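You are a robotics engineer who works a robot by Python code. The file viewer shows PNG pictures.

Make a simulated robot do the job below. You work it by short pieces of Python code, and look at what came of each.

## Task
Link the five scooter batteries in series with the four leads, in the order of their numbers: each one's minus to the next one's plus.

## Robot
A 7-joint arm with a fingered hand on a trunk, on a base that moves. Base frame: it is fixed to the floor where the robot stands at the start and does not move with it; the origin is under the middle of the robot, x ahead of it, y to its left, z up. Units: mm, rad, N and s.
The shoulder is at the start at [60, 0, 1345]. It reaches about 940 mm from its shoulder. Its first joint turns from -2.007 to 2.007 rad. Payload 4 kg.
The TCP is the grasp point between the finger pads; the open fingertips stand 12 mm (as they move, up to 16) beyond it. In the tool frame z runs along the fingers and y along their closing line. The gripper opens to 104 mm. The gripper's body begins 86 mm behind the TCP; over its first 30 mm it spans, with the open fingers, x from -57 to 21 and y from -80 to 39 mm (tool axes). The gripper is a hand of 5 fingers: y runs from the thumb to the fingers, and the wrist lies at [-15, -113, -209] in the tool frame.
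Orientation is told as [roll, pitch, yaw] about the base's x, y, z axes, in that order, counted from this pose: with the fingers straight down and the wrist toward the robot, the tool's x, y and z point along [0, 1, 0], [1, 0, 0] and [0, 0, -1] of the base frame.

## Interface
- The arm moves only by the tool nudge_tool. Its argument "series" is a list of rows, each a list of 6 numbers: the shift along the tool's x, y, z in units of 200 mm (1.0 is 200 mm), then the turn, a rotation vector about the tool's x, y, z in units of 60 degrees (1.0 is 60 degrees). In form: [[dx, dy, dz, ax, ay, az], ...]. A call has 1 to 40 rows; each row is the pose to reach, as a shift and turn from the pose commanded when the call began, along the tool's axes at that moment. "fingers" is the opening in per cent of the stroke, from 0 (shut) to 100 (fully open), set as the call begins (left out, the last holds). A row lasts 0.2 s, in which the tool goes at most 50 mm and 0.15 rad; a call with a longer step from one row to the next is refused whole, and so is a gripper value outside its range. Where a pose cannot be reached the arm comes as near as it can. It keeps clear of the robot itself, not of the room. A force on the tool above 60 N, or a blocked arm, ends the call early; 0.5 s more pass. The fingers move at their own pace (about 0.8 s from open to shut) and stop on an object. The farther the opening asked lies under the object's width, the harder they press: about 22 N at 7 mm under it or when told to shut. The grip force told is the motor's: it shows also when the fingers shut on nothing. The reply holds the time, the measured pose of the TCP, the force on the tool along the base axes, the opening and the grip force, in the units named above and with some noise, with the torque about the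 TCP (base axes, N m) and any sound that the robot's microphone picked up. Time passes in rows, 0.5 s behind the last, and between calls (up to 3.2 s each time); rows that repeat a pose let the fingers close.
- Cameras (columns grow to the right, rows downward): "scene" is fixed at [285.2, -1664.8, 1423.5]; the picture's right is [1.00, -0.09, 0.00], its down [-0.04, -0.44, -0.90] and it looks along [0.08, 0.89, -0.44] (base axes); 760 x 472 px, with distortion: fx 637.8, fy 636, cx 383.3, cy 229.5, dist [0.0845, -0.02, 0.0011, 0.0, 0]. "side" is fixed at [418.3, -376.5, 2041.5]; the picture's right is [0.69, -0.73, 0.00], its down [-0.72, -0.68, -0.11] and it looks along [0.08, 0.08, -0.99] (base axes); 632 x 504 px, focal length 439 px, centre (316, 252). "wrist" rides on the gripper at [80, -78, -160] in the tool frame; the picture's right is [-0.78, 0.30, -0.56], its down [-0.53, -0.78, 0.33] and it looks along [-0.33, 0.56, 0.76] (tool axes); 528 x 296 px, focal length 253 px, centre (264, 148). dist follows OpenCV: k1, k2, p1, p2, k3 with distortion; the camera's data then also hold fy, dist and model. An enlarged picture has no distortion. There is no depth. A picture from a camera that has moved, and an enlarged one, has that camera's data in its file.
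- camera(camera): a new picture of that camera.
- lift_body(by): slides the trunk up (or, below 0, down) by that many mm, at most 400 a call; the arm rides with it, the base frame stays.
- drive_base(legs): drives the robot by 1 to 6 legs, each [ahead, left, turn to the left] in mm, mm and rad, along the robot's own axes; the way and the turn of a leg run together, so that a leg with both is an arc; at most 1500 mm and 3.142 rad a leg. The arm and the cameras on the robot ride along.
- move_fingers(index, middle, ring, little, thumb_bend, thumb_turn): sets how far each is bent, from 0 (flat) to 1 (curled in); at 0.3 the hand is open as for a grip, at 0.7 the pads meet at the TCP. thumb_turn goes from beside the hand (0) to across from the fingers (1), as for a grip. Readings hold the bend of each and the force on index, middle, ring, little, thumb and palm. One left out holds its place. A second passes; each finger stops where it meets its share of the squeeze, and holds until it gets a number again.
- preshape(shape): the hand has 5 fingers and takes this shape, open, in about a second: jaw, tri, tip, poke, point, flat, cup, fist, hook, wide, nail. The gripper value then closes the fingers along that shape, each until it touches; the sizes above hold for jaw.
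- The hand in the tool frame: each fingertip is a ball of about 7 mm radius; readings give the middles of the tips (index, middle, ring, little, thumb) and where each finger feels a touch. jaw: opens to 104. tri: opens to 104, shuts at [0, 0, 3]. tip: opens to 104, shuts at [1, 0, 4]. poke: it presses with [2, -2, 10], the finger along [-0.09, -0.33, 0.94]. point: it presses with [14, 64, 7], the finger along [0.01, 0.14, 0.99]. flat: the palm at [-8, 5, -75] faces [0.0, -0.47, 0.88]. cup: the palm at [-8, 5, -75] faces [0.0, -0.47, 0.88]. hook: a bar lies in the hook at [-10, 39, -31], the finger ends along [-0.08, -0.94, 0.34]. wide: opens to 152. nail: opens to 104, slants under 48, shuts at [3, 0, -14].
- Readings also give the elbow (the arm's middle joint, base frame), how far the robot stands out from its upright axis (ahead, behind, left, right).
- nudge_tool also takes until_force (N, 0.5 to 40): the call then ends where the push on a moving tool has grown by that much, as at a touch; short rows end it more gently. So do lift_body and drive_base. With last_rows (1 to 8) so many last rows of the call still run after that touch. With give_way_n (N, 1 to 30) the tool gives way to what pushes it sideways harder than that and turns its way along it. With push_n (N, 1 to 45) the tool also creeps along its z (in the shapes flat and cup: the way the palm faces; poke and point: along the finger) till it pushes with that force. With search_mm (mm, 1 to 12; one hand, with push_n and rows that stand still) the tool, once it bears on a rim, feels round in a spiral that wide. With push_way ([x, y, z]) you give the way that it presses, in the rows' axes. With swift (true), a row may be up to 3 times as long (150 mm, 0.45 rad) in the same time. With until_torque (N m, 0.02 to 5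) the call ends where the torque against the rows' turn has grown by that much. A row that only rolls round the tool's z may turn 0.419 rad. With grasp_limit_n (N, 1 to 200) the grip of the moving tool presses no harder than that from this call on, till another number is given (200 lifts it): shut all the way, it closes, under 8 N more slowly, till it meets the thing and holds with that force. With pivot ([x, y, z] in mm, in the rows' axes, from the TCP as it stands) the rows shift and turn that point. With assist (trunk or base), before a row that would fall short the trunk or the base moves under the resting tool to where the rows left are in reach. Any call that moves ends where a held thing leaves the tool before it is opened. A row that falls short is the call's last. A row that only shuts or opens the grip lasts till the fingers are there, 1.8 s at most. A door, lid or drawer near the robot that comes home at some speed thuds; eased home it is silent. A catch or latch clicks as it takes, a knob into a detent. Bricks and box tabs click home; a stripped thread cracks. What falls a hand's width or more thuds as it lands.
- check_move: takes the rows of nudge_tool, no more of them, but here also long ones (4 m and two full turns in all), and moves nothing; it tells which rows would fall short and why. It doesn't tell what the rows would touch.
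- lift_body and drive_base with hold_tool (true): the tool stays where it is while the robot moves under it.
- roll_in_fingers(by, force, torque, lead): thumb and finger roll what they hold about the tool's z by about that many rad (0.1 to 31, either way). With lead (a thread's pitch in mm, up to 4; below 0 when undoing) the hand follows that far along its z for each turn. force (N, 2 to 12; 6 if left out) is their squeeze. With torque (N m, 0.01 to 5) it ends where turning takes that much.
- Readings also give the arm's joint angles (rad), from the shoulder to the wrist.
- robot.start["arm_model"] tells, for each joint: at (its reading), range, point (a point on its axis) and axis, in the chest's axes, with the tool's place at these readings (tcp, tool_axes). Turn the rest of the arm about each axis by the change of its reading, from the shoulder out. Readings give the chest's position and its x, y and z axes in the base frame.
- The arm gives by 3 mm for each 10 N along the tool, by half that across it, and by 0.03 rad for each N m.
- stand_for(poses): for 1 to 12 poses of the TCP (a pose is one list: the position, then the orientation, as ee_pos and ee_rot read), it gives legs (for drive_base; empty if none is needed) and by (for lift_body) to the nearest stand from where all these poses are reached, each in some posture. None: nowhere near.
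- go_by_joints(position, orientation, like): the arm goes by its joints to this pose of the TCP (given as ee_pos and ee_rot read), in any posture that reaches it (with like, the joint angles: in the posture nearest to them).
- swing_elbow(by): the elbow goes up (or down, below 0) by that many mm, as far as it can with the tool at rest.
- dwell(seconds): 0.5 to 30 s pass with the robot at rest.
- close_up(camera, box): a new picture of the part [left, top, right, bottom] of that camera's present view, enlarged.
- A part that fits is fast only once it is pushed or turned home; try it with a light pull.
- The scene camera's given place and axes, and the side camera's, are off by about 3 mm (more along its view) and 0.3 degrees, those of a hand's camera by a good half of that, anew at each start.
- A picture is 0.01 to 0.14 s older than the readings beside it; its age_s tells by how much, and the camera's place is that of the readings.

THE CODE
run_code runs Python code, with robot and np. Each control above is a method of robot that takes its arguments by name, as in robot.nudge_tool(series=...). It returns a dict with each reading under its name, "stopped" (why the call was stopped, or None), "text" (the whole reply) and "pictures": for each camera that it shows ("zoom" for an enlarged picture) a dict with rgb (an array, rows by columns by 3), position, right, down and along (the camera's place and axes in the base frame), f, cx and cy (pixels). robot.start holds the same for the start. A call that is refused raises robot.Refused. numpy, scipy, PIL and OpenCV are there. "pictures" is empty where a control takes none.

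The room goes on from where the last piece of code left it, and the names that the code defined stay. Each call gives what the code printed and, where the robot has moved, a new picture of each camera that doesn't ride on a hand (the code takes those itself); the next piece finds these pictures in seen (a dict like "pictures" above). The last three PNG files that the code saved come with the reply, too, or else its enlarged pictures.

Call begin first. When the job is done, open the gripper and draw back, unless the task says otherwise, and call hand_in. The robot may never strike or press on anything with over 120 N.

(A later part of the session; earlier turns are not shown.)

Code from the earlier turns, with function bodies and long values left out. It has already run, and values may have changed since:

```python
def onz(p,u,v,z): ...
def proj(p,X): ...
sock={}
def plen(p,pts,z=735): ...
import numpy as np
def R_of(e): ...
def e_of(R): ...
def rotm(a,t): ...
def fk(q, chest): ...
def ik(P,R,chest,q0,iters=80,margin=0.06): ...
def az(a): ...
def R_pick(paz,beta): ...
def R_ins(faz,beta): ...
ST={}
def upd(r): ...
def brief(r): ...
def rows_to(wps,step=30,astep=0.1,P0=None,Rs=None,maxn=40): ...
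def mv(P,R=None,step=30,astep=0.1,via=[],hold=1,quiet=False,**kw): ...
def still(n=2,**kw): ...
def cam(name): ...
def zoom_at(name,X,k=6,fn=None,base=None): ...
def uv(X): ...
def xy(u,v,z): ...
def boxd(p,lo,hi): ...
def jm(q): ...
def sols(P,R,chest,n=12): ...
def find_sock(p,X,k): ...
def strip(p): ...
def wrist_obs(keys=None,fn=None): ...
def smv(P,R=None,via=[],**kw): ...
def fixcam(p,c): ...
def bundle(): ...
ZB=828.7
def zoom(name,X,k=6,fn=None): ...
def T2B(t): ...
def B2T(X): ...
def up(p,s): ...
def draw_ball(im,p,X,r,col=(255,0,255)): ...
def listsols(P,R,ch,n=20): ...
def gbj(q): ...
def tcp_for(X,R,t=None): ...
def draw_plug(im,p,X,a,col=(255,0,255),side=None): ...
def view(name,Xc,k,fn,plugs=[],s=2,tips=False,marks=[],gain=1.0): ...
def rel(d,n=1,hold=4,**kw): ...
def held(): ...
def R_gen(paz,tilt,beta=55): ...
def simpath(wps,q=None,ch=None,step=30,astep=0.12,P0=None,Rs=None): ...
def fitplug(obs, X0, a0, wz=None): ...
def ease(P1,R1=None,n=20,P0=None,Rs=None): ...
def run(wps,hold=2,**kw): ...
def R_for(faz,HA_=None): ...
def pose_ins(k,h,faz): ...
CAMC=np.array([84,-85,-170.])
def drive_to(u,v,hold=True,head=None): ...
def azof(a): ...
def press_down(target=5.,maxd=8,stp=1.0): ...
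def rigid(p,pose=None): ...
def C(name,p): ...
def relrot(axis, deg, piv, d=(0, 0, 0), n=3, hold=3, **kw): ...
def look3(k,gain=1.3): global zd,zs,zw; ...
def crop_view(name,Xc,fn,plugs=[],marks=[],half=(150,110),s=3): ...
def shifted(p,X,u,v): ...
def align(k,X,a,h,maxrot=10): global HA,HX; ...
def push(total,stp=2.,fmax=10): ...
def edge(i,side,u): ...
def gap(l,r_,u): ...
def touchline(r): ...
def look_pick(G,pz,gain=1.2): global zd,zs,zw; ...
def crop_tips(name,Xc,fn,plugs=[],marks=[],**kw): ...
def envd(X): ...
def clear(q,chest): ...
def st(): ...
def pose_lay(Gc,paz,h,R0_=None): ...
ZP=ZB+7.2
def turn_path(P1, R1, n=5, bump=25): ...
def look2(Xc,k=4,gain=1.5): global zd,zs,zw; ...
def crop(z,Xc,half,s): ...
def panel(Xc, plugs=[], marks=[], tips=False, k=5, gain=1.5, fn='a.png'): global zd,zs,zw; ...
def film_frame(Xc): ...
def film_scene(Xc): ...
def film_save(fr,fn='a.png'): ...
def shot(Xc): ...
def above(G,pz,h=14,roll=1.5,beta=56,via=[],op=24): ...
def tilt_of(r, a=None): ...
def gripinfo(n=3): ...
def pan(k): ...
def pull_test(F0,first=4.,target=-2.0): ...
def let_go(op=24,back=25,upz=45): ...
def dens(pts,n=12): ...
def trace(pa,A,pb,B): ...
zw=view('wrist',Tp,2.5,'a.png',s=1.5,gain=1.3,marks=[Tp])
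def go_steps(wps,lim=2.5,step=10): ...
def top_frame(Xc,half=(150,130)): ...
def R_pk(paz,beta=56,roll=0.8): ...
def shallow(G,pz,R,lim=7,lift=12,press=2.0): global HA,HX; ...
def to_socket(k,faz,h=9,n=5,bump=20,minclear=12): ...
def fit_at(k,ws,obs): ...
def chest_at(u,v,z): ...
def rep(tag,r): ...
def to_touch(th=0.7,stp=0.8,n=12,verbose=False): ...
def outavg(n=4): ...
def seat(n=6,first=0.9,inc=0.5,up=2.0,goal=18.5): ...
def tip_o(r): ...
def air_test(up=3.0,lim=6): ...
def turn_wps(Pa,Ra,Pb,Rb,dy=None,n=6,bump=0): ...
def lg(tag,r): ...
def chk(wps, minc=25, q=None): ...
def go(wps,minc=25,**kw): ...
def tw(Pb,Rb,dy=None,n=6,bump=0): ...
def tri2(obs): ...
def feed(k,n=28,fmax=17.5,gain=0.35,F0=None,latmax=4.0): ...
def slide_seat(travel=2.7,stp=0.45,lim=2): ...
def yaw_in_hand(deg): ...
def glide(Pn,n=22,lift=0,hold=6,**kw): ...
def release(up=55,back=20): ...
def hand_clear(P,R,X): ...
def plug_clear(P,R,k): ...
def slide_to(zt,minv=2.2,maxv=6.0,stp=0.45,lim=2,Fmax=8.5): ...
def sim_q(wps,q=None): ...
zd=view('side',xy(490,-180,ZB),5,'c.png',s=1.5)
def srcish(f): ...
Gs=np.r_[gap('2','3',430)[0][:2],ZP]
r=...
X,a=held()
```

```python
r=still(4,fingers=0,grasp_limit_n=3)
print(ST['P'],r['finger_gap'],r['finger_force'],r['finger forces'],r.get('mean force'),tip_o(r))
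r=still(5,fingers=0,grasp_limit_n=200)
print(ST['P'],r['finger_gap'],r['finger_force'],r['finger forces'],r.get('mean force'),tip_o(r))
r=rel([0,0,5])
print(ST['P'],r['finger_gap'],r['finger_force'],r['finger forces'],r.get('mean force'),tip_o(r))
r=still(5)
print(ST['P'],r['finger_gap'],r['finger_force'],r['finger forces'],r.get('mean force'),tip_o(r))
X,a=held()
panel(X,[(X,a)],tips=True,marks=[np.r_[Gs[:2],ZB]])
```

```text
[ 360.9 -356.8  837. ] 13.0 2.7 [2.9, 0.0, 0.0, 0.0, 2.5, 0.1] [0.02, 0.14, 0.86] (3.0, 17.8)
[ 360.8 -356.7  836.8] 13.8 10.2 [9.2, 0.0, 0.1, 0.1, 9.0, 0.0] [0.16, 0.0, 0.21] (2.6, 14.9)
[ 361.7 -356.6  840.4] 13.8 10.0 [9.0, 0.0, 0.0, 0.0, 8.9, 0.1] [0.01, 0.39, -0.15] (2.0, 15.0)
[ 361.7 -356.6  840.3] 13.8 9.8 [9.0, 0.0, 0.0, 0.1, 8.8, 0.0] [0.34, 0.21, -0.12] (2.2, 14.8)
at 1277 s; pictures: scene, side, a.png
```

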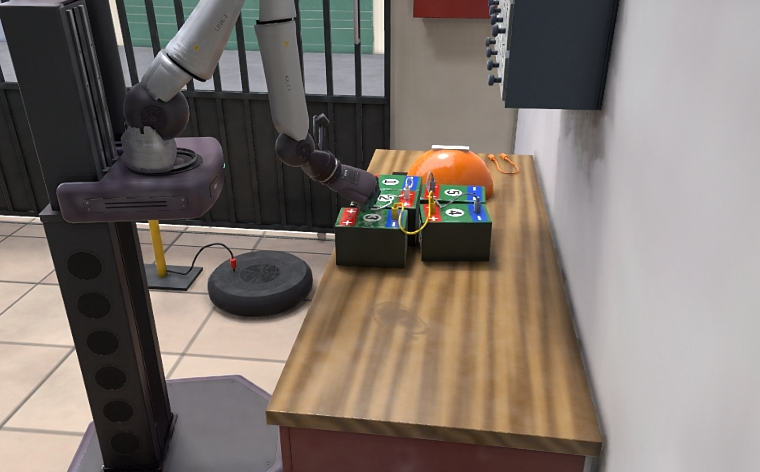

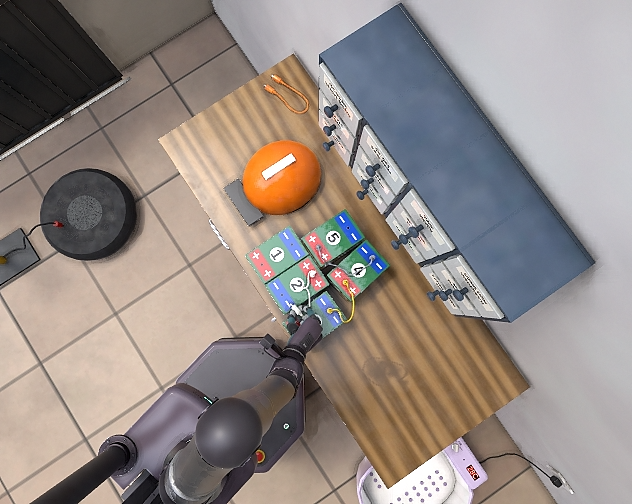

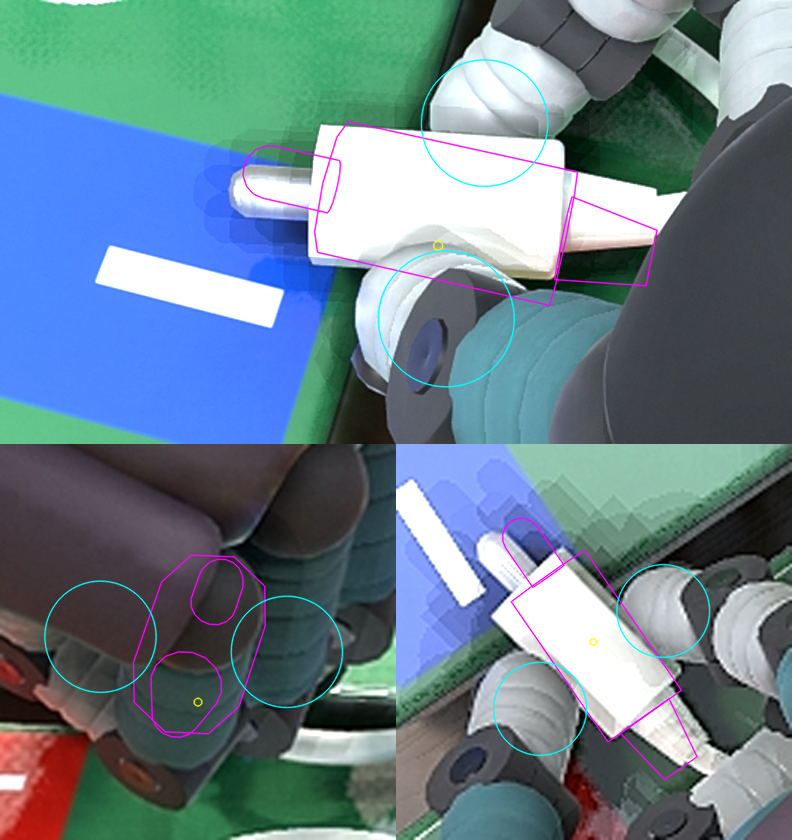

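```python
X0,a0=held()
X,a=fitplug([(zw,231,192,22.5),(zw,657,216,-22),(zd,482,540,22.5),(zd,708,757,-22)],X0,a0,wz=ZP+3.4)
print(X-X0,a,azof(a))
HXn=ST['R'].T@(X-ST['P']); HAn=ST['R'].T@a
print(HXn,HAn)
HX,HA=HXn,HAn
for faz in (-60,-40,-20,-5,10,25,40,55):
    P,R=pose_ins('1-',0,faz)
    Ph,Rh=pose_ins('1-',40,faz)
    try:
        w=tw(Ph,Rh,n=8,bump=40)+[(P,R)]
        s=sim_q(w)
    except Exception as e: s=e
    print(faz,[round(plug_clear(P,R,k)) for k in ('2+','5+','4+','3-')],s, uv(P+R@np.array([-15,-113,-209])), uv(P+R@CAMC))
```

```text
res [ 0.7  0.3 -0.2 -0.1  0.9  0.5 -1.2 -1. ]
[-0.26 -0.19  2.34] [0.01 1.   0.01] 89.5549886441589
[ 3.13 -0.34  3.06] [ 0.8  -0.26  0.53]
-60 [74, 56, 158, 181] (True, 48, np.float64(0.01), array([-1.63,  1.68, -1.27,  1.76,  0.14,  0.07,  0.63])) [300.03 -82.33 950.29] [324.84 -29.2  857.19]
-40 [66, 54, 154, 166] (True, 49, np.float64(0.16), array([-1.56,  1.57, -1.15,  1.95,  0.3 , -0.52,  0.28])) [ 304.38 -158.5   950.29] [ 309.52 -100.1   857.19]
-20 [51, 49, 142, 141] (True, 47, np.float64(0.24), array([-1.19,  1.25, -0.86,  2.04,  0.06, -1.11, -0.14])) [ 334.53 -228.59  950.29] [ 319.38 -171.95  857.19]
-5 [39, 46, 129, 117] (True, 27, np.float64(0.27), array([-0.83,  1.1 , -0.64,  2.01, -0.34, -1.33, -0.39])) [ 371.98 -272.03  950.29] [ 342.68 -221.24  857.19]
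10 [18, 42, 109, 77] (True, 8, np.float64(0.3), array([-0.49,  1.02, -0.43,  1.91, -0.78, -1.36, -0.54])) [ 419.39 -304.29  950.29] [ 377.95 -262.81  857.19]
25 [2, 31, 89, 44] (True, 8, np.float64(0.34), array([-0.23,  1.02, -0.23,  1.75, -1.22, -1.33, -0.54])) [ 473.54 -323.17  950.29] [ 422.78 -293.83  857.19]
40 [-2, 21, 58, -2] (True, 8, np.float64(0.39), array([-0.05,  1.07, -0.07,  1.55, -1.61, -1.35, -0.44])) [ 530.73 -327.4   950.29] [ 474.11 -312.2   857.19]
55 [13, 10, 33, -1] (True, 8, np.float64(0.44), array([ 0.02,  1.16,  0.04,  1.3 , -1.92, -1.46, -0.32])) [ 587.07 -316.69  950.29] [ 528.44 -316.66  857.19]
at 1277 s; pictures: none, as the robot has not moved
```

```python
r=go([(ST['P']+[0,0,35],ST['R'])])
view('side',xy(500,-210,840),4.5,'b.png')
view('scene',xy(500,-210,860),4,'c.png')
```

```text
chk True 79 [-0.09  0.55 -0.15  2.38 -0.59 -0.69  1.1 ]
go 876.9 Fz 0.36 ff 9.0 8.8 mot 10.1 gap 13.8 [-0.2, 8.2, 2.5] [1.5, -6.7, 2.6]
at 1278 s; pictures: scene, side, b.png, c.png
```

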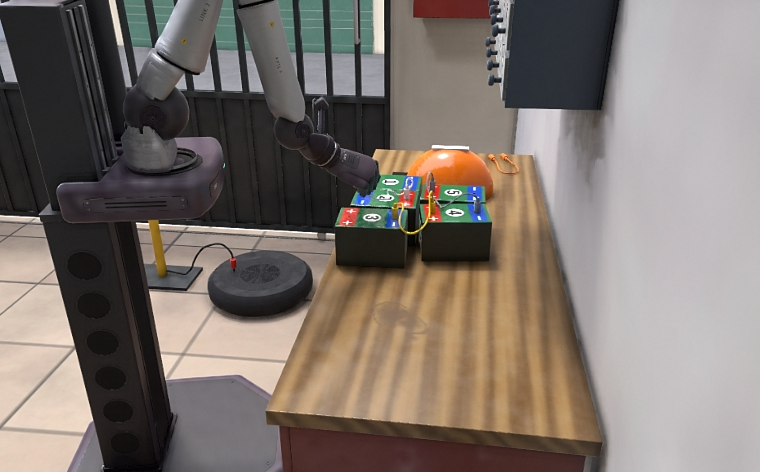

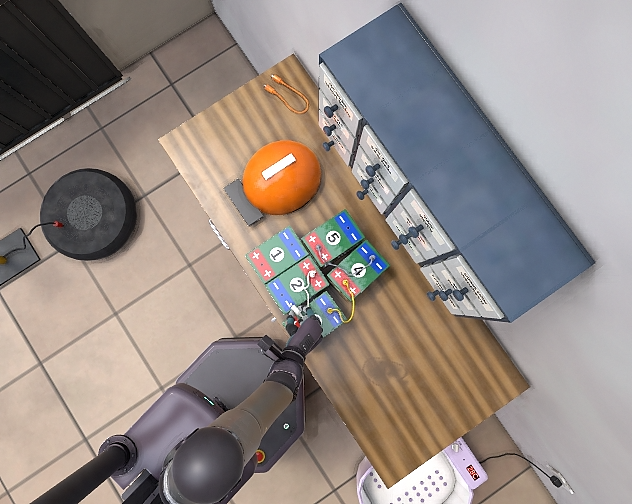

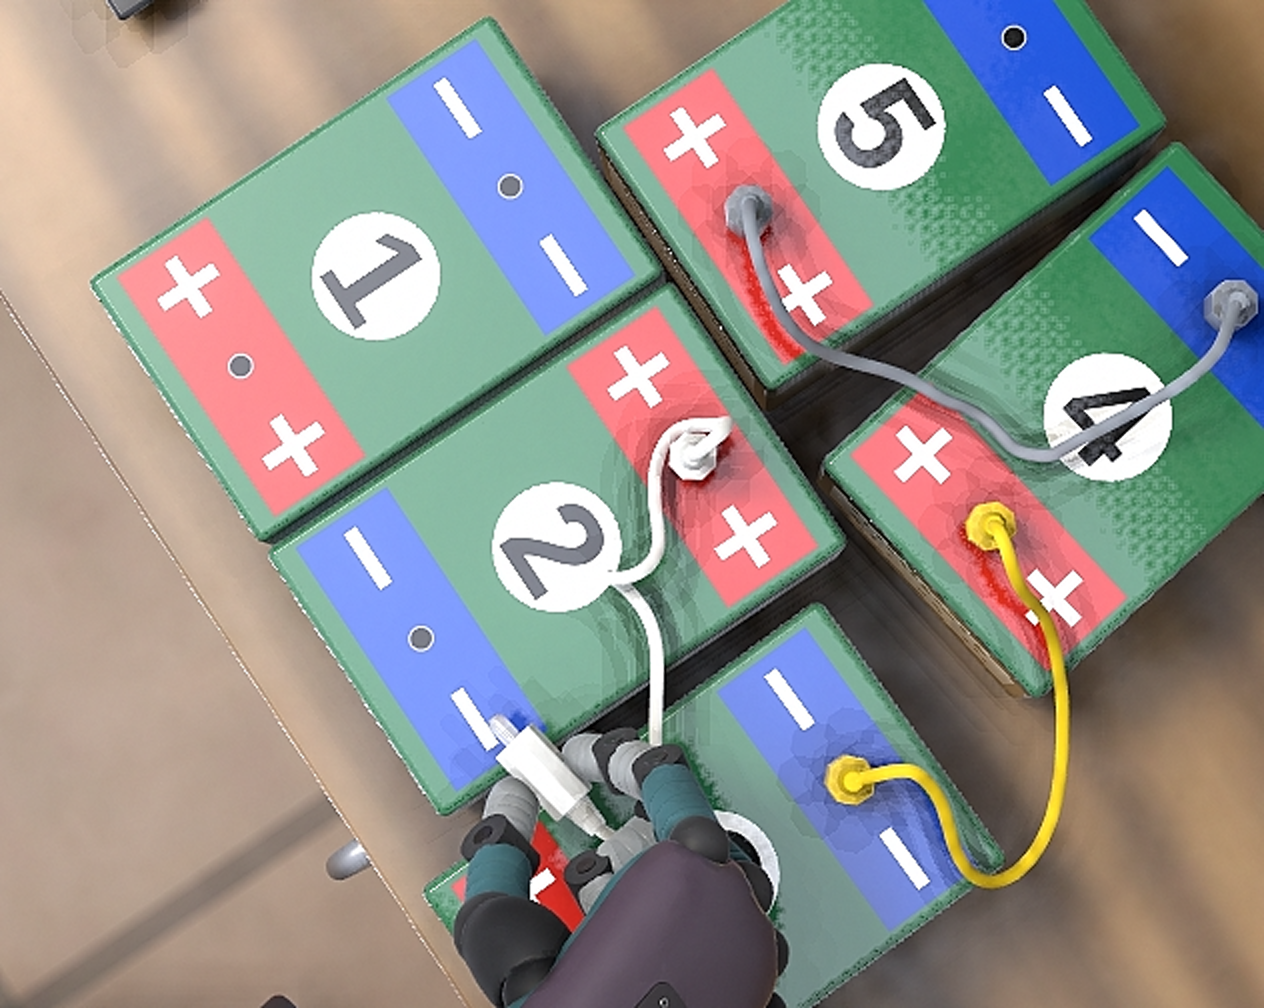

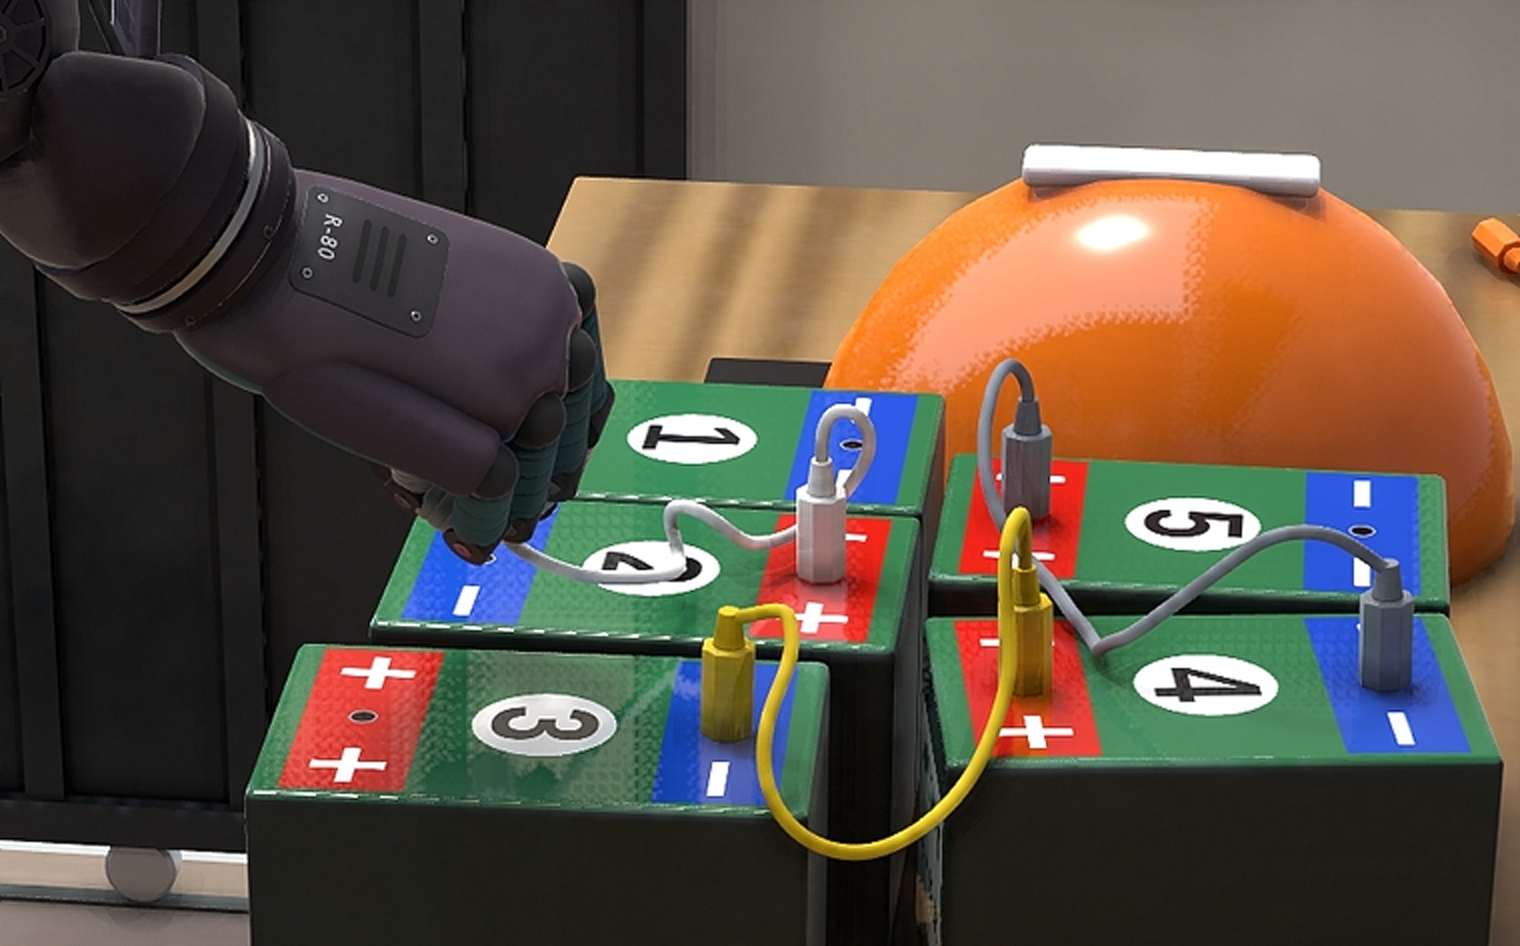

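```python
faz=-18
Ph,Rh=pose_ins('1-',40,faz)
Pm=xy(465,-175,905)
w=tw(Pm,Rh,n=8,bump=10)
print([ (round(plug_clear(p,R_,'2+')),round(plug_clear(p,R_,'3-'))) for p,R_ in w])
print(sim_q(w))
r=go(w)
P9,R9=pose_ins('1-',12,faz)
r=go([(Ph,Rh),(P9,R9)])
print(ST['q'],tip_o(r))
pan('1-')
```

```text
[(67, 66), (59, 83), (58, 93), (59, 100), (58, 105), (59, 110), (58, 116), (54, 115)]
(True, 99, np.float64(0.3), array([-1.08,  0.98, -0.81,  2.33, -0.12, -1.31, -0.32]))
chk True 99 [-1.08  0.98 -0.81  2.33 -0.12 -1.31 -0.32]
go 907.1 Fz 0.65 ff 10.2 10.2 mot 9.6 gap 11.2 [0.5, 8.5, 2.5] [2.5, -6.8, 3.4] 
chk True 51 [-1.05  1.11 -0.73  2.05 -0.03 -1.13 -0.31]
go 869.0 Fz -0.21 ff 9.1 9.1 mot 9.8 gap 9.5 [1.1, 7.8, 2.5] [1.4, -6.3, 2.8] 
[-1.05  1.1  -0.73  2.06 -0.03 -1.14 -0.31] (1.5, 14.1)
at 1283 s; pictures: scene, side, a.png
```

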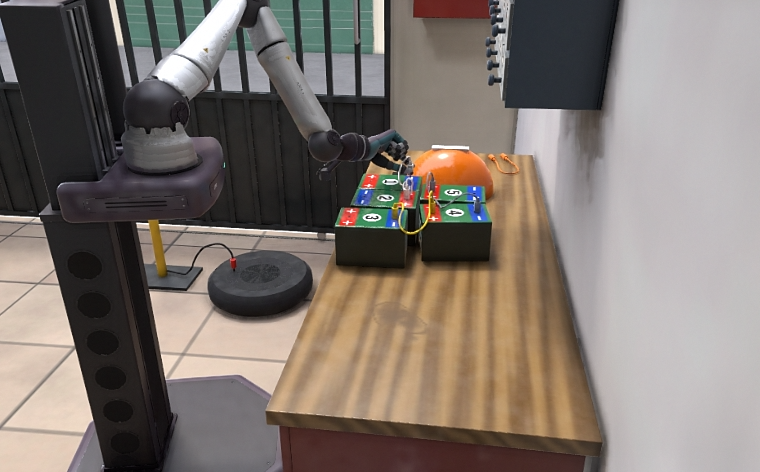

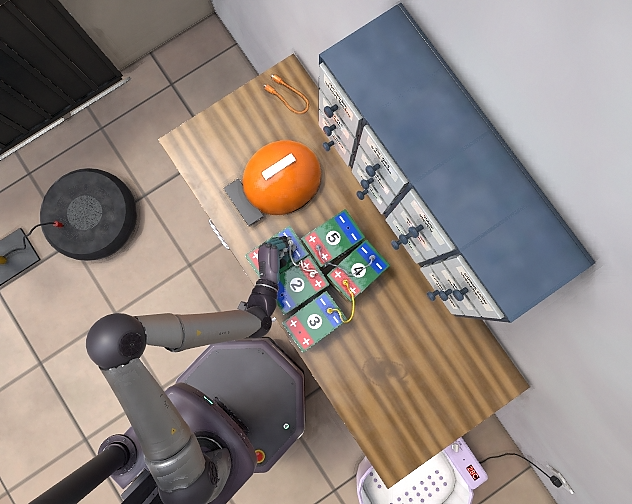

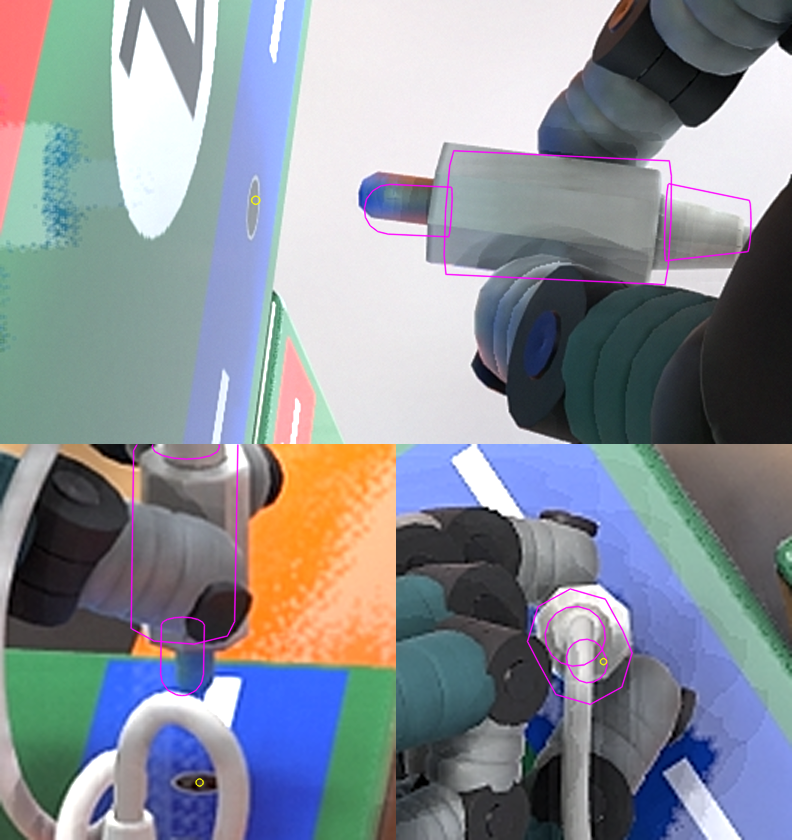

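```python
X,a=fit_at('1-',(253,207),[('w',385,197,20),('w',660,224,-12.7),('s',194,677,20),('s',195,462,-12.7),('d',584,631,-12.7)])
r=align('1-',X,a,3.0)
r=ST['r']
print(ST['P'],r['finger_gap'],r['finger_force'],r['finger forces'],r.get('mean force'),tip_o(r))
pan('1-')
```

```text
res [-0.6  0.  -0.7  0.7  0.  -0.3  0.  -1.  -0.4 -0.1]
axis [ 0.02  0.07 -1.  ] tip-sock [-0.62  1.96 12.02]
pos [480.2, -217.5, 858.1] rot [-0.98, -0.192, 1.261] F [-0.46, 0.29, -0.13] gap 8.7 ff 9.9 stop None
   | touch: [[2.3, 7.9, 3.2], -, -, -, [1.2, -7.1, 3.7]]
[9.3, 0.0, 0.1, 0.0, 9.5, 0.0]
[ 480.2 -217.5  858.1] 8.7 9.9 [9.3, 0.0, 0.1, 0.0, 9.5, 0.0] [-0.46, 0.29, -0.13] (1.9, 15.0)
at 1284 s; pictures: scene, side, a.png
```

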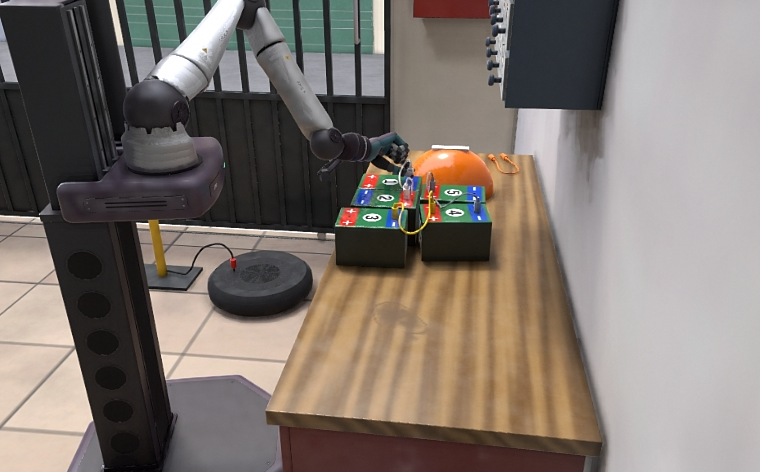

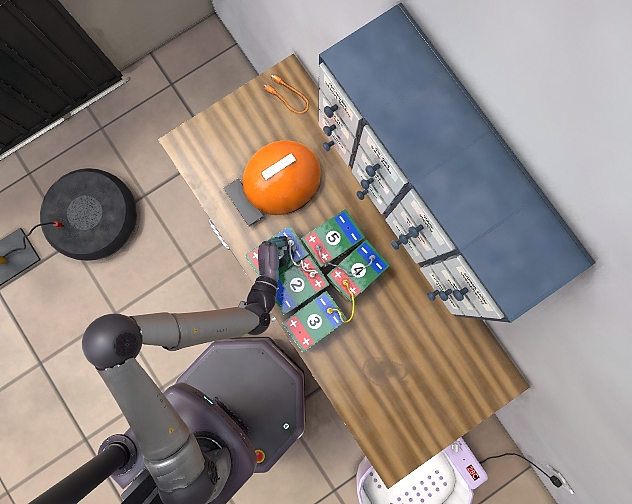

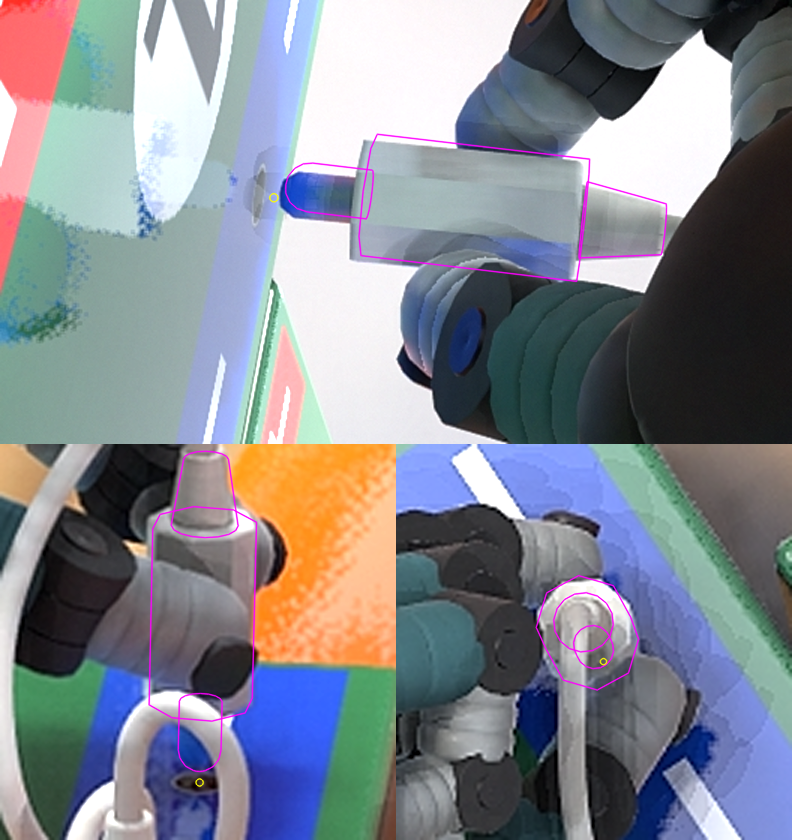

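```python
X,a=fit_at('1-',(259,195),[('w',304,195,20),('w',579,217,-12.7),('s',197+4,754,20),('s',200+4,524,-12.7),('d',586,622,-12.7)])
d=sock['1-']+[0,0,1.2]-(X+a*23); print(d)
r=rel(d)
pan('1-')
print(r['finger_gap'],r['finger_force'],r['finger forces'],r.get('mean force'),tip_o(r))
```

```text
res [-0.6  0.2 -0.6  0.3  0.  -0.7  0.1 -0.5 -0.3 -0. ]
axis [-0.   -0.03 -1.  ] tip-sock [0.23 0.3  1.69]
[-0.23 -0.3  -0.49]
8.7 10.0 [9.3, 0.0, 0.0, 0.0, 9.4, 0.1] [0.08, -0.3, -0.25] (2.1, 16.0)
at 1285 s; pictures: scene, side, a.png
```

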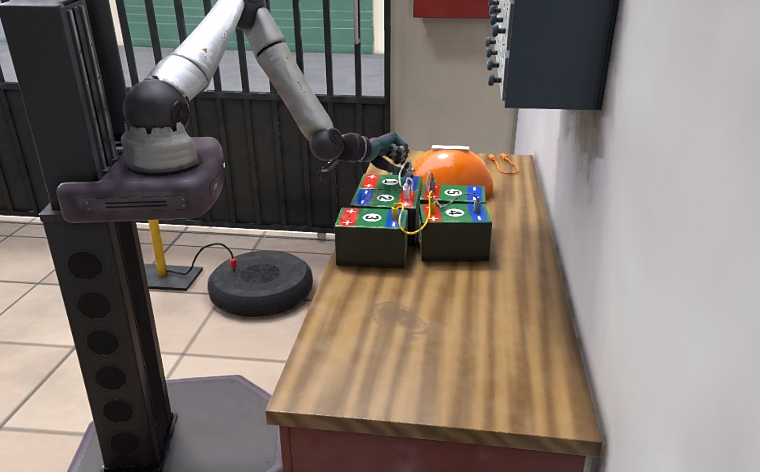

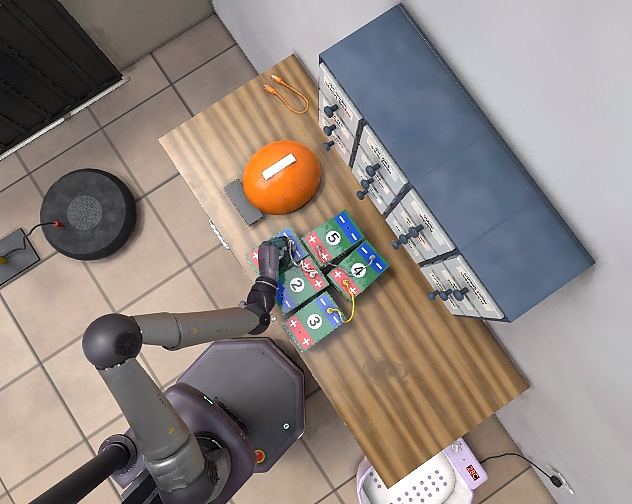

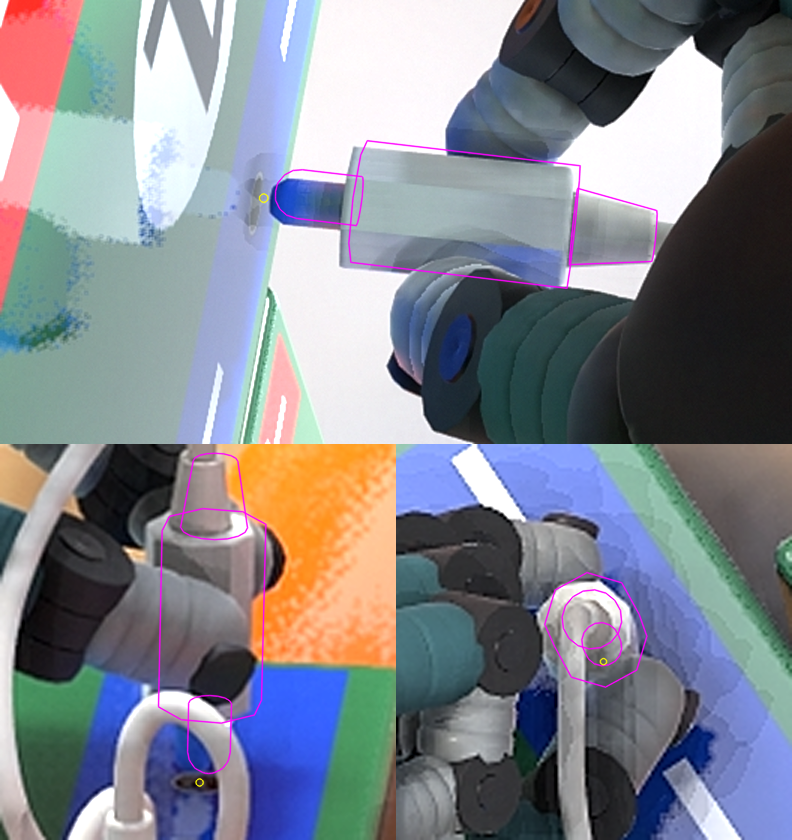

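```python
F0,ok=feed('1-')
print(ok)
pan('1-')
```

```text
[ 0.   0.  -0.8] 857.0 F [-0.1 -0.1  0.2] 9.3 9.5 [[2.4, 8.0, 2.4], [1.0, -6.6, 2.6]]
[ 0.   0.  -1.6] 855.7 F [-0.  -0.1  0.2] 9.3 9.6 [[1.9, 7.9, 2.0], [1.4, -6.9, 3.1]]
[ 0.   0.  -2.4] 855.6 F [0.1 0.  1.3] 9.3 9.6 [[2.2, 8.7, 2.3], [1.2, -6.9, 3.2]]
[ 0.   0.  -3.2] 854.5 F [-0.2 -0.3  1.8] 9.5 9.5 [[2.3, 8.1, 3.0], [1.6, -6.5, 3.4]]
[ 0.  0. -4.] 853.6 F [ 0.1 -0.2  1.8] 10.5 10.9 [[-0.3, 8.5, 3.3], [-0.5, -7.3, 3.2]]
[ 0.   0.  -4.8] 853.0 F [0.1 0.2 2.1] 20.7 20.3 [[0.8, 8.1, 2.9], [0.3, -5.1, 3.4]]
[ 0.   0.  -5.6] 853.2 F [-0.2 -0.   1.2] 10.9 11.1 [[0.8, 8.1, 2.8], [-1.0, -7.7, 3.2]]
[ 0.   0.  -6.4] 851.4 F [-0.4  0.6  2.3] 9.9 10.1 [[1.1, 8.0, 3.7], [-0.9, -6.0, 2.6]]
[-0.1  0.2 -7.2] 850.8 F [-0.3  0.   2.4] 16.6 16.9 [[0.5, 8.9, 4.1], [-2.4, -5.4, 3.4]]
[-0.1  0.2 -8. ] 849.1 F [0.  0.5 3.4] 21.5 20.6 [[1.2, 8.9, 3.5], [-1.5, -5.3, 2.6]]
[-0.1  0.2 -9.2] 848.7 F [0.2 1.6 4.3] 22.1 20.5 [[1.3, 8.8, 3.9], [-2.9, -4.6, 2.0]]
[ -0.1   0.7 -10.4] 849.3 F [0.3 1.3 5.4] 21.8 20.6 [[1.4, 9.5, 4.0], [-3.0, -5.0, 1.6]]
[  0.    1.2 -11.6] 849.0 F [0.2 1.7 6.6] 21.5 20.5 [[1.0, 8.7, 4.1], [-2.7, -4.8, 2.1]]
[  0.1   1.8 -12.8] 848.1 F [0.4 0.8 7.6] 20.7 20.6 [[1.8, 9.0, 4.0], [-4.2, -5.5, 2.2]]
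[  0.3   2.1 -14. ] 847.3 F [-0.3  1.6  9.9] 20.4 20.6 [[0.9, 9.4, 3.5], [-5.5, -4.5, 2.5]]
[  0.2   2.6 -15.2] 846.2 F [ 0.  1. 11.] 20.2 20.9 [[0.4, 8.6, 4.3], [-5.2, -4.1, 2.4]]
[  0.2   3.  -16.4] 845.1 F [ 0.2  0.5 11.8] 19.2 21.2 [[1.2, 9.8, 4.4], [-6.7, -4.4, 1.8]]
[  0.3   3.2 -17.6] 844.8 F [-0.8  0.7 12.2] 19.3 21.4 [[0.9, 9.0, 4.6], [-5.7, -3.8, 0.7]]
[ -0.    3.4 -18.8] 844.8 F [ 0.3  0.2 13.2] 19.8 21.5 [[0.2, 9.3, 4.4], [-6.7, -2.3, 1.3]]
[ -0.    3.4 -20. ] 842.7 F [-0.   0.4 14.2] 19.7 22.0 [[1.0, 9.5, 3.2], [-7.7, -2.4, 0.5]]
[ -0.    3.4 -21.2] 842.5 F [ 0.1  0.3 13.9] 19.5 21.9 [[0.1, 9.3, 4.4], [-7.9, -2.4, 1.1]]
[ -0.    3.4 -22.4] 842.0 F [ 0.3  1.  14.5] 19.5 22.2 [[-0.7, 8.9, 3.8], [-8.8, -1.3, -0.7]]
[  0.1   3.7 -23.6] 839.4 F [-0.2  0.9 15.5] 19.3 22.4 [[0.5, 8.5, 4.4], [-9.8, -2.4, 0.2]]
[ -0.    4.1 -24.8] 839.7 F [ 0.3  0.8 16.2] 19.0 22.7 [[0.3, 8.2, 3.8], [-10.4, -1.8, 0.1]]
[  0.1   4.4 -26. ] 838.9 F [ 0.6  1.  16.6] 19.0 22.9 [[0.4, 6.9, 3.6], [-11.1, -1.7, 0.1]]
[  0.3   4.7 -27.2] 837.4 F [ 1.   2.6 15.8] 31.8 23.0 [[1.4, 7.9, 5.1], [-10.6, -1.0, -0.7]]
[  0.5   5.3 -28.4] 837.2 F [ 0.9  3.4 16.7] 33.6 23.4 [[1.8, 8.0, 5.0], [-10.8, -1.1, -1.5]]
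[  0.7   5.8 -29.6] 837.0 F [ 0.9  2.3 19.3] 35.6 23.5 [[1.7, 7.9, 4.6], [-10.8, 0.7, -2.8]]
False
at 1313 s; pictures: scene, side, a.png
```

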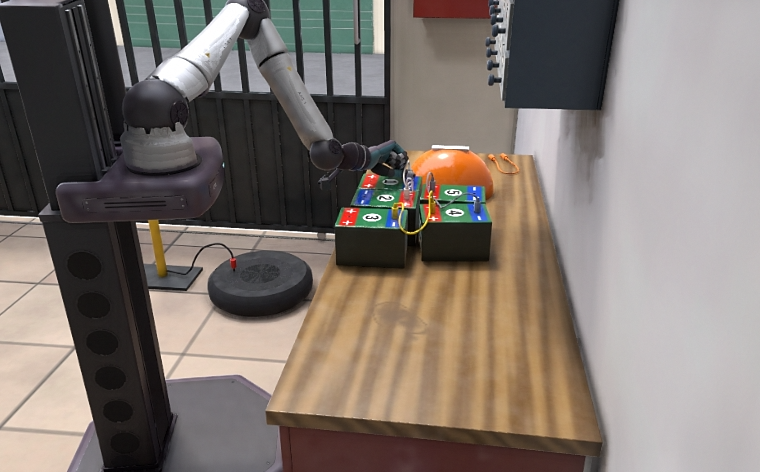

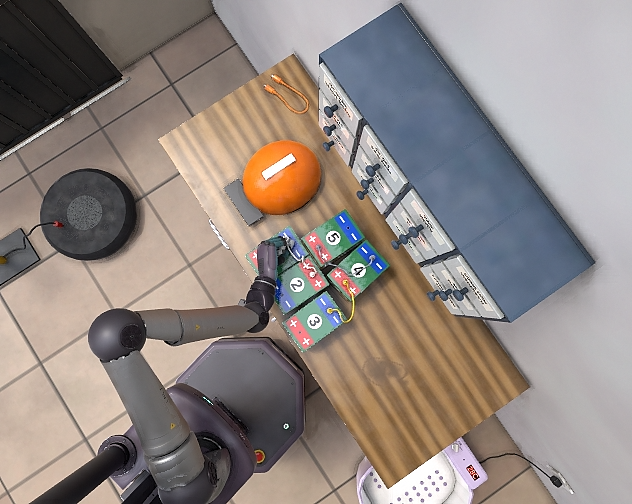

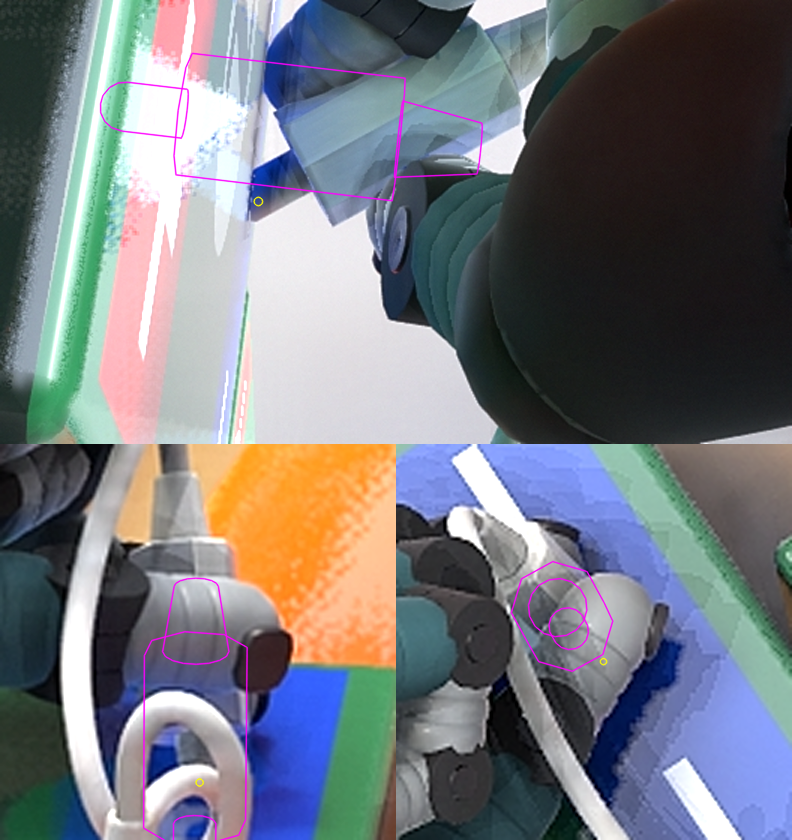

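```python
for i in range(8):
    r=rel([-0.08,-0.62,2.0],hold=3)
    F=np.array(r['mean force'])-F0
    print(ST['P'],np.round(F,1),r['finger forces'][0],r['finger forces'][4],r['finger_force'],r['finger_gap'],tip_o(r))
    if F[2]<3.0: break
print(r['text'][-900:])
pan('1-')
```

```text
[ 480.6 -210.   837.2] [ 0.5  3.2 16. ] 33.7 22.8 22.0 2.2 (3.8, 17.9)
[ 480.7 -210.1  837.5] [ 1.4  5.1 11.8] 30.6 21.9 22.4 2.2 (3.2, 16.1)
[ 480.7 -210.2  837.8] [1.8 5.2 7.6] 27.5 21.4 22.5 2.2 (2.6, 15.6)
[ 482.  -211.5  836.4] [2.  6.9 4.9] 26.4 21.3 22.0 2.2 (3.1, 15.3)
[ 480.3 -211.8  838.3] [2.1 7.3 1.6] 27.1 21.3 21.9 2.2 (2.4, 14.0)
clock: 1317.6
ee_pos: [480.3, -211.8, 838.3]
ee_rot: [-0.982, -0.199, 1.264]
contact_force: [2.2, 7.1, 2.1]
mean force: [2.05, 7.23, 1.2]
torque: [0.09, -0.03, -0.02]
finger_gap: 2.2
finger_force: 21.9
shape: tip
bend: [0.68, 1.0, 1.0, 1.0, 0.7, 1.0]
finger forces: [27.1, 0.0, 0.1, 0.0, 21.3, 0.1]
fingertips: [[3.5, 8.7, 4.3], [-9.7, -2.4, -58.5], [-24.8, -4.0, -65.5], [-36.9, -5.2, -70.9], [-14.2, -3.3, -1.5]]
touch: [[1.6, 7.3, 2.2], -, -, -, [-9.7, -0.1, -1.6]]
joint angles: [-1.07, 1.169, -0.719, 2.007, -0.005, -1.091, -0.339]
elbow: [120.0, -155.9, 1220.9]
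joints allow a turn about the tool's z of: [5.934, -3.84]
trunk travel left (down, up): [-664.0, 326.0]
robot x, y, heading: [-100.6, -441.1, -0.004]
stands out: [594.0, 276.0, 368.0, 276.0]
chest position: [-94.9, -435.7, 1083.3]
chest axes: [[1.0, 0.0001, -0.0014], [-0.0001, 1.0, -0.0026], [0.0014, 0.0026, 1.0]]
at 1318 s; pictures: scene, side, a.png
```

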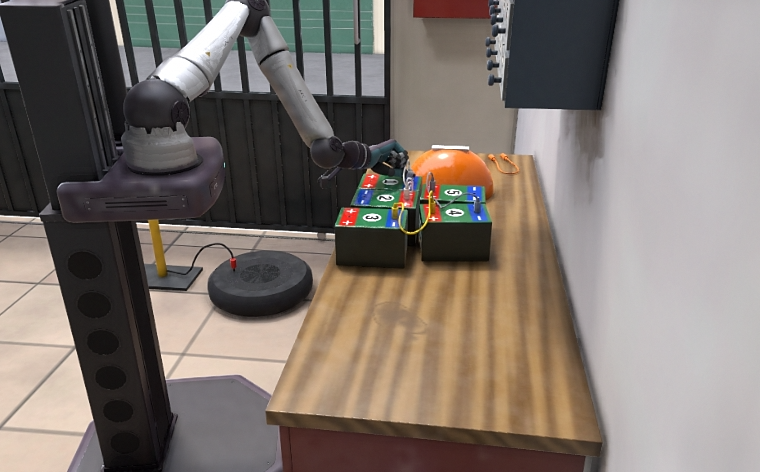

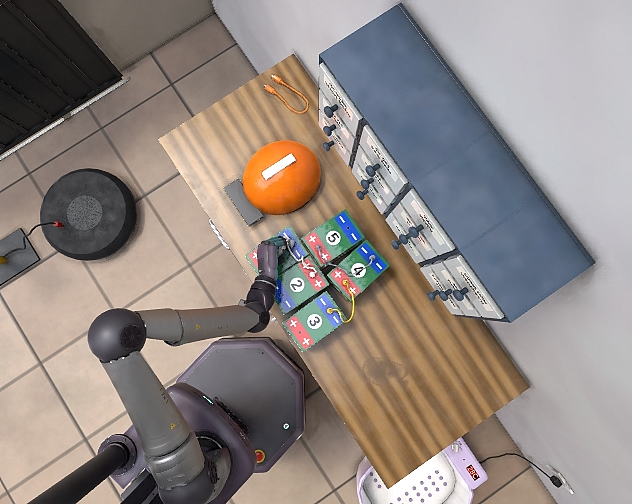

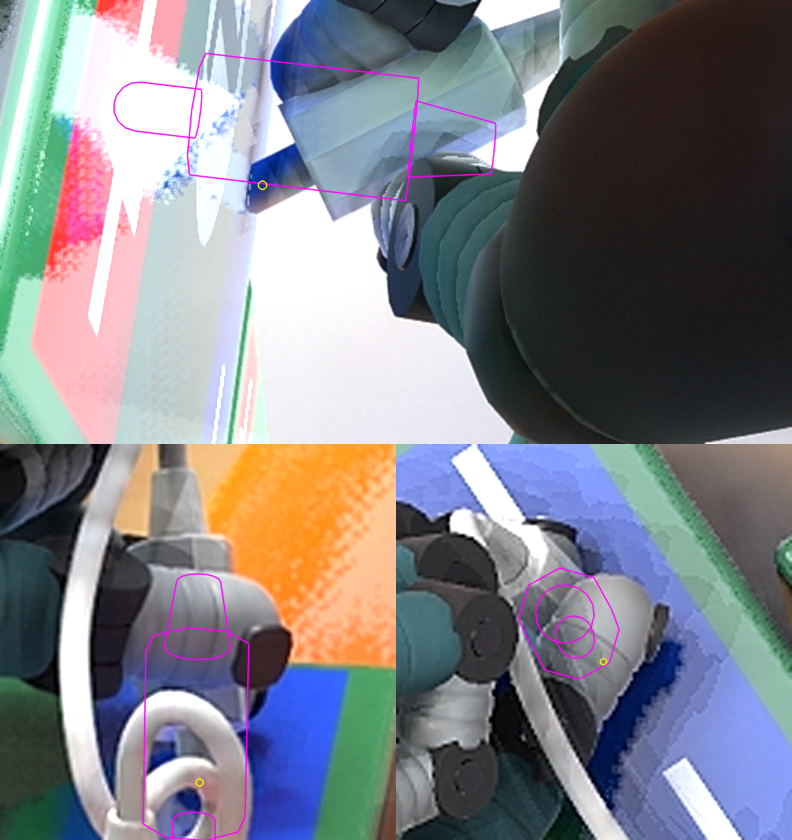

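```python
def tipsB(r=None):
    r=r or ST['r']
    a=T2B(r['fingertips'][0]); b=T2B(r['fingertips'][4]); return a,b
def rep(tag=''):
    r=ST['r']; a,b=tipsB(r); M=(a+b)/2; d=a-b
    print(tag,'P',np.round(ST['P'],1),'F',np.round(np.array(r.get('mean force',r['contact_force']))-F0,1),'ff',r['finger forces'][0],r['finger forces'][4],'mot',r['finger_force'],'M-s',np.round(M-sock['1-'],1),'i-t',np.round(d,1),'line',round(np.degrees(np.arctan2(d[2],np.hypot(d[0],d[1]))),1))
rep()
for lim in (16,11,7):
    r=still(4,fingers=0,grasp_limit_n=lim); rep(lim)
pan('1-')
```

```text
P [ 480.3 -211.8  838.3] F [2.1 7.3 1.6] ff 27.1 21.3 mot 21.9 M-s [ 2.3  6.8 13.7] i-t [ -0.1  16.1 -15.2] line -43.4
16 P [ 479.8 -212.1  838.4] F [1.4 7.1 2.4] ff 21.7 18.2 mot 16.9 M-s [ 2.9  6.7 14.3] i-t [  2.7  17.1 -12.7] line -36.3
11 P [ 480.9 -213.2  839.2] F [1.6 5.2 5.9] ff 18.1 15.8 mot 11.4 M-s [ 4.5  5.2 14.4] i-t [  1.9  18.8 -11.8] line -31.9
7 P [ 481.7 -213.6  840.2] F [2.1 3.1 5.9] ff 10.8 10.8 mot 7.0 M-s [ 4.1  4.6 14.5] i-t [  1.6  19.3 -10.3] line -28.0
at 1321 s; pictures: scene, side, a.png
```

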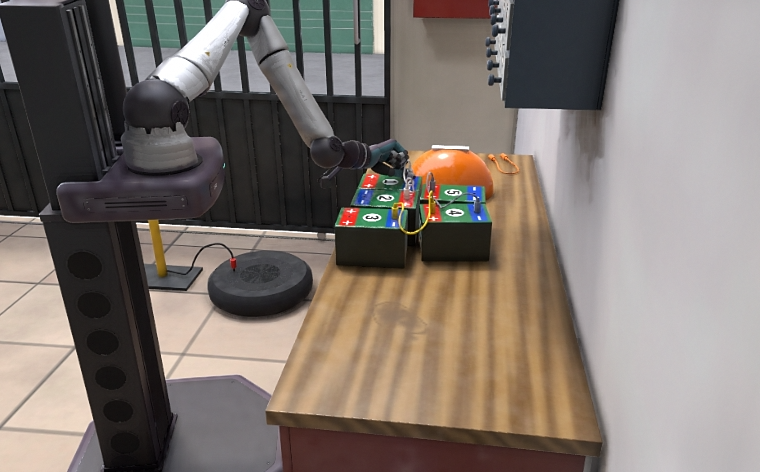

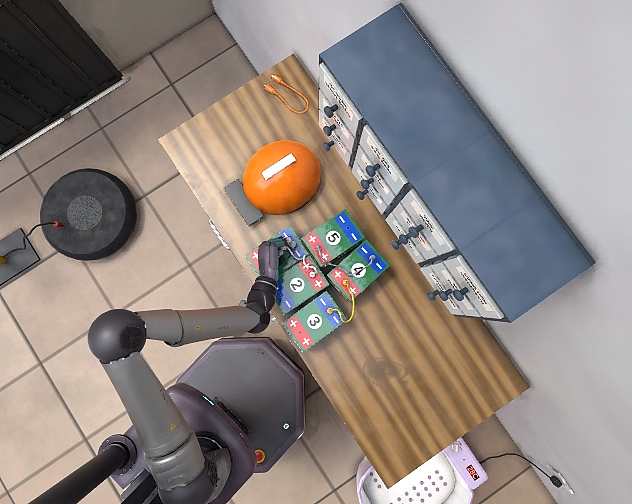

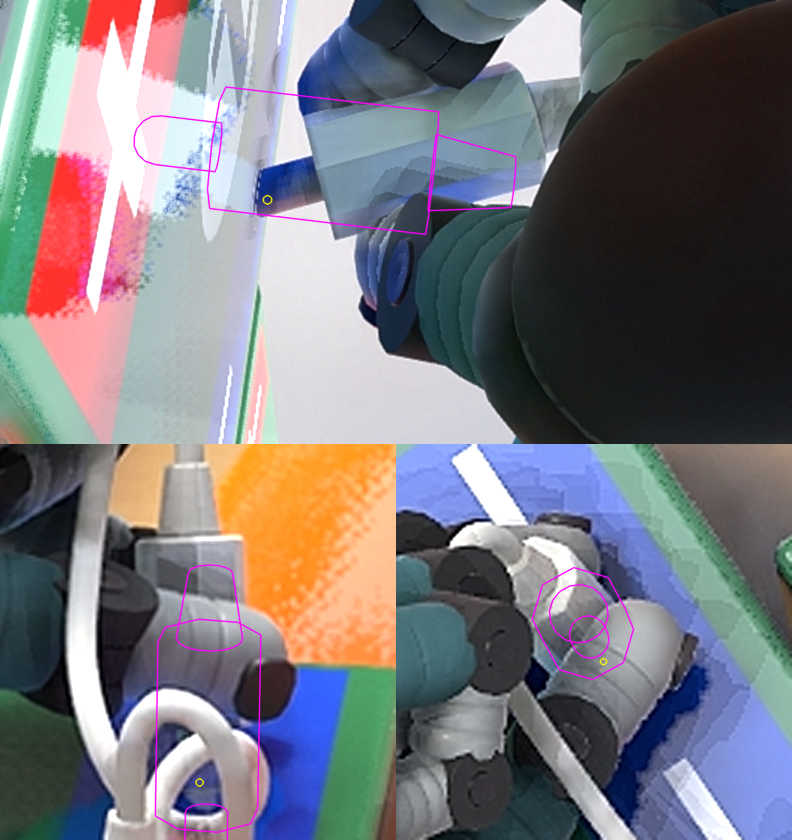

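```python
for i in range(6):
    r=ST['r']; F=np.array(r['mean force'])-F0
    dz=np.clip((F[2]-2.0)*0.45,-0.5,1.6)
    dy=-0.8 if F[1]<2.5 else 0.0
    dx=np.clip(F[0]*0.2,-0.4,0.4)
    r=rel([dx,dy,dz],hold=3); rep(np.round([dx,dy,dz],1))
pan('1-')
```

```text
[0.4 0.  1.6] P [ 480.7 -213.6  839.9] F [2.  2.3 5.1] ff 11.2 10.9 mot 7.0 M-s [ 3.5  4.4 13.5] i-t [ 0.9 19.8 -9. ] line -24.5
[ 0.4 -0.8  1.4] P [ 481.8 -215.9  840.7] F [1.5 1.8 3.8] ff 10.7 10.8 mot 7.2 M-s [ 4.3  1.7 13.5] i-t [ 1.5 20.4 -7.5] line -20.1
[ 0.3 -0.8  0.8] P [ 481.4 -216.6  841.1] F [1.4 1.3 2.9] ff 11.0 10.4 mot 6.8 M-s [ 3.9  1.6 13.9] i-t [ 1.5 19.3 -7.3] line -20.7
[ 0.3 -0.8  0.4] P [ 481.2 -217.3  840.9] F [1.2 1.8 3.1] ff 11.0 10.0 mot 7.3 M-s [ 3.3  0.9 13. ] i-t [ 2.2 19.4 -6.1] line -17.4
[ 0.2 -0.8  0.5] P [ 482.3 -217.7  842.3] F [1.2 1.8 2.3] ff 11.0 9.5 mot 7.3 M-s [ 4.4  0.5 13.9] i-t [ 2.2 19.4 -5.1] line -14.6
[ 0.2 -0.8  0.1] P [ 482.3 -218.2  842.2] F [1.6 1.7 2.9] ff 10.6 8.8 mot 7.0 M-s [ 4.6  0.5 13.9] i-t [ 2.5 20.4 -4.8] line -13.1
at 1326 s; pictures: scene, side, a.png
```

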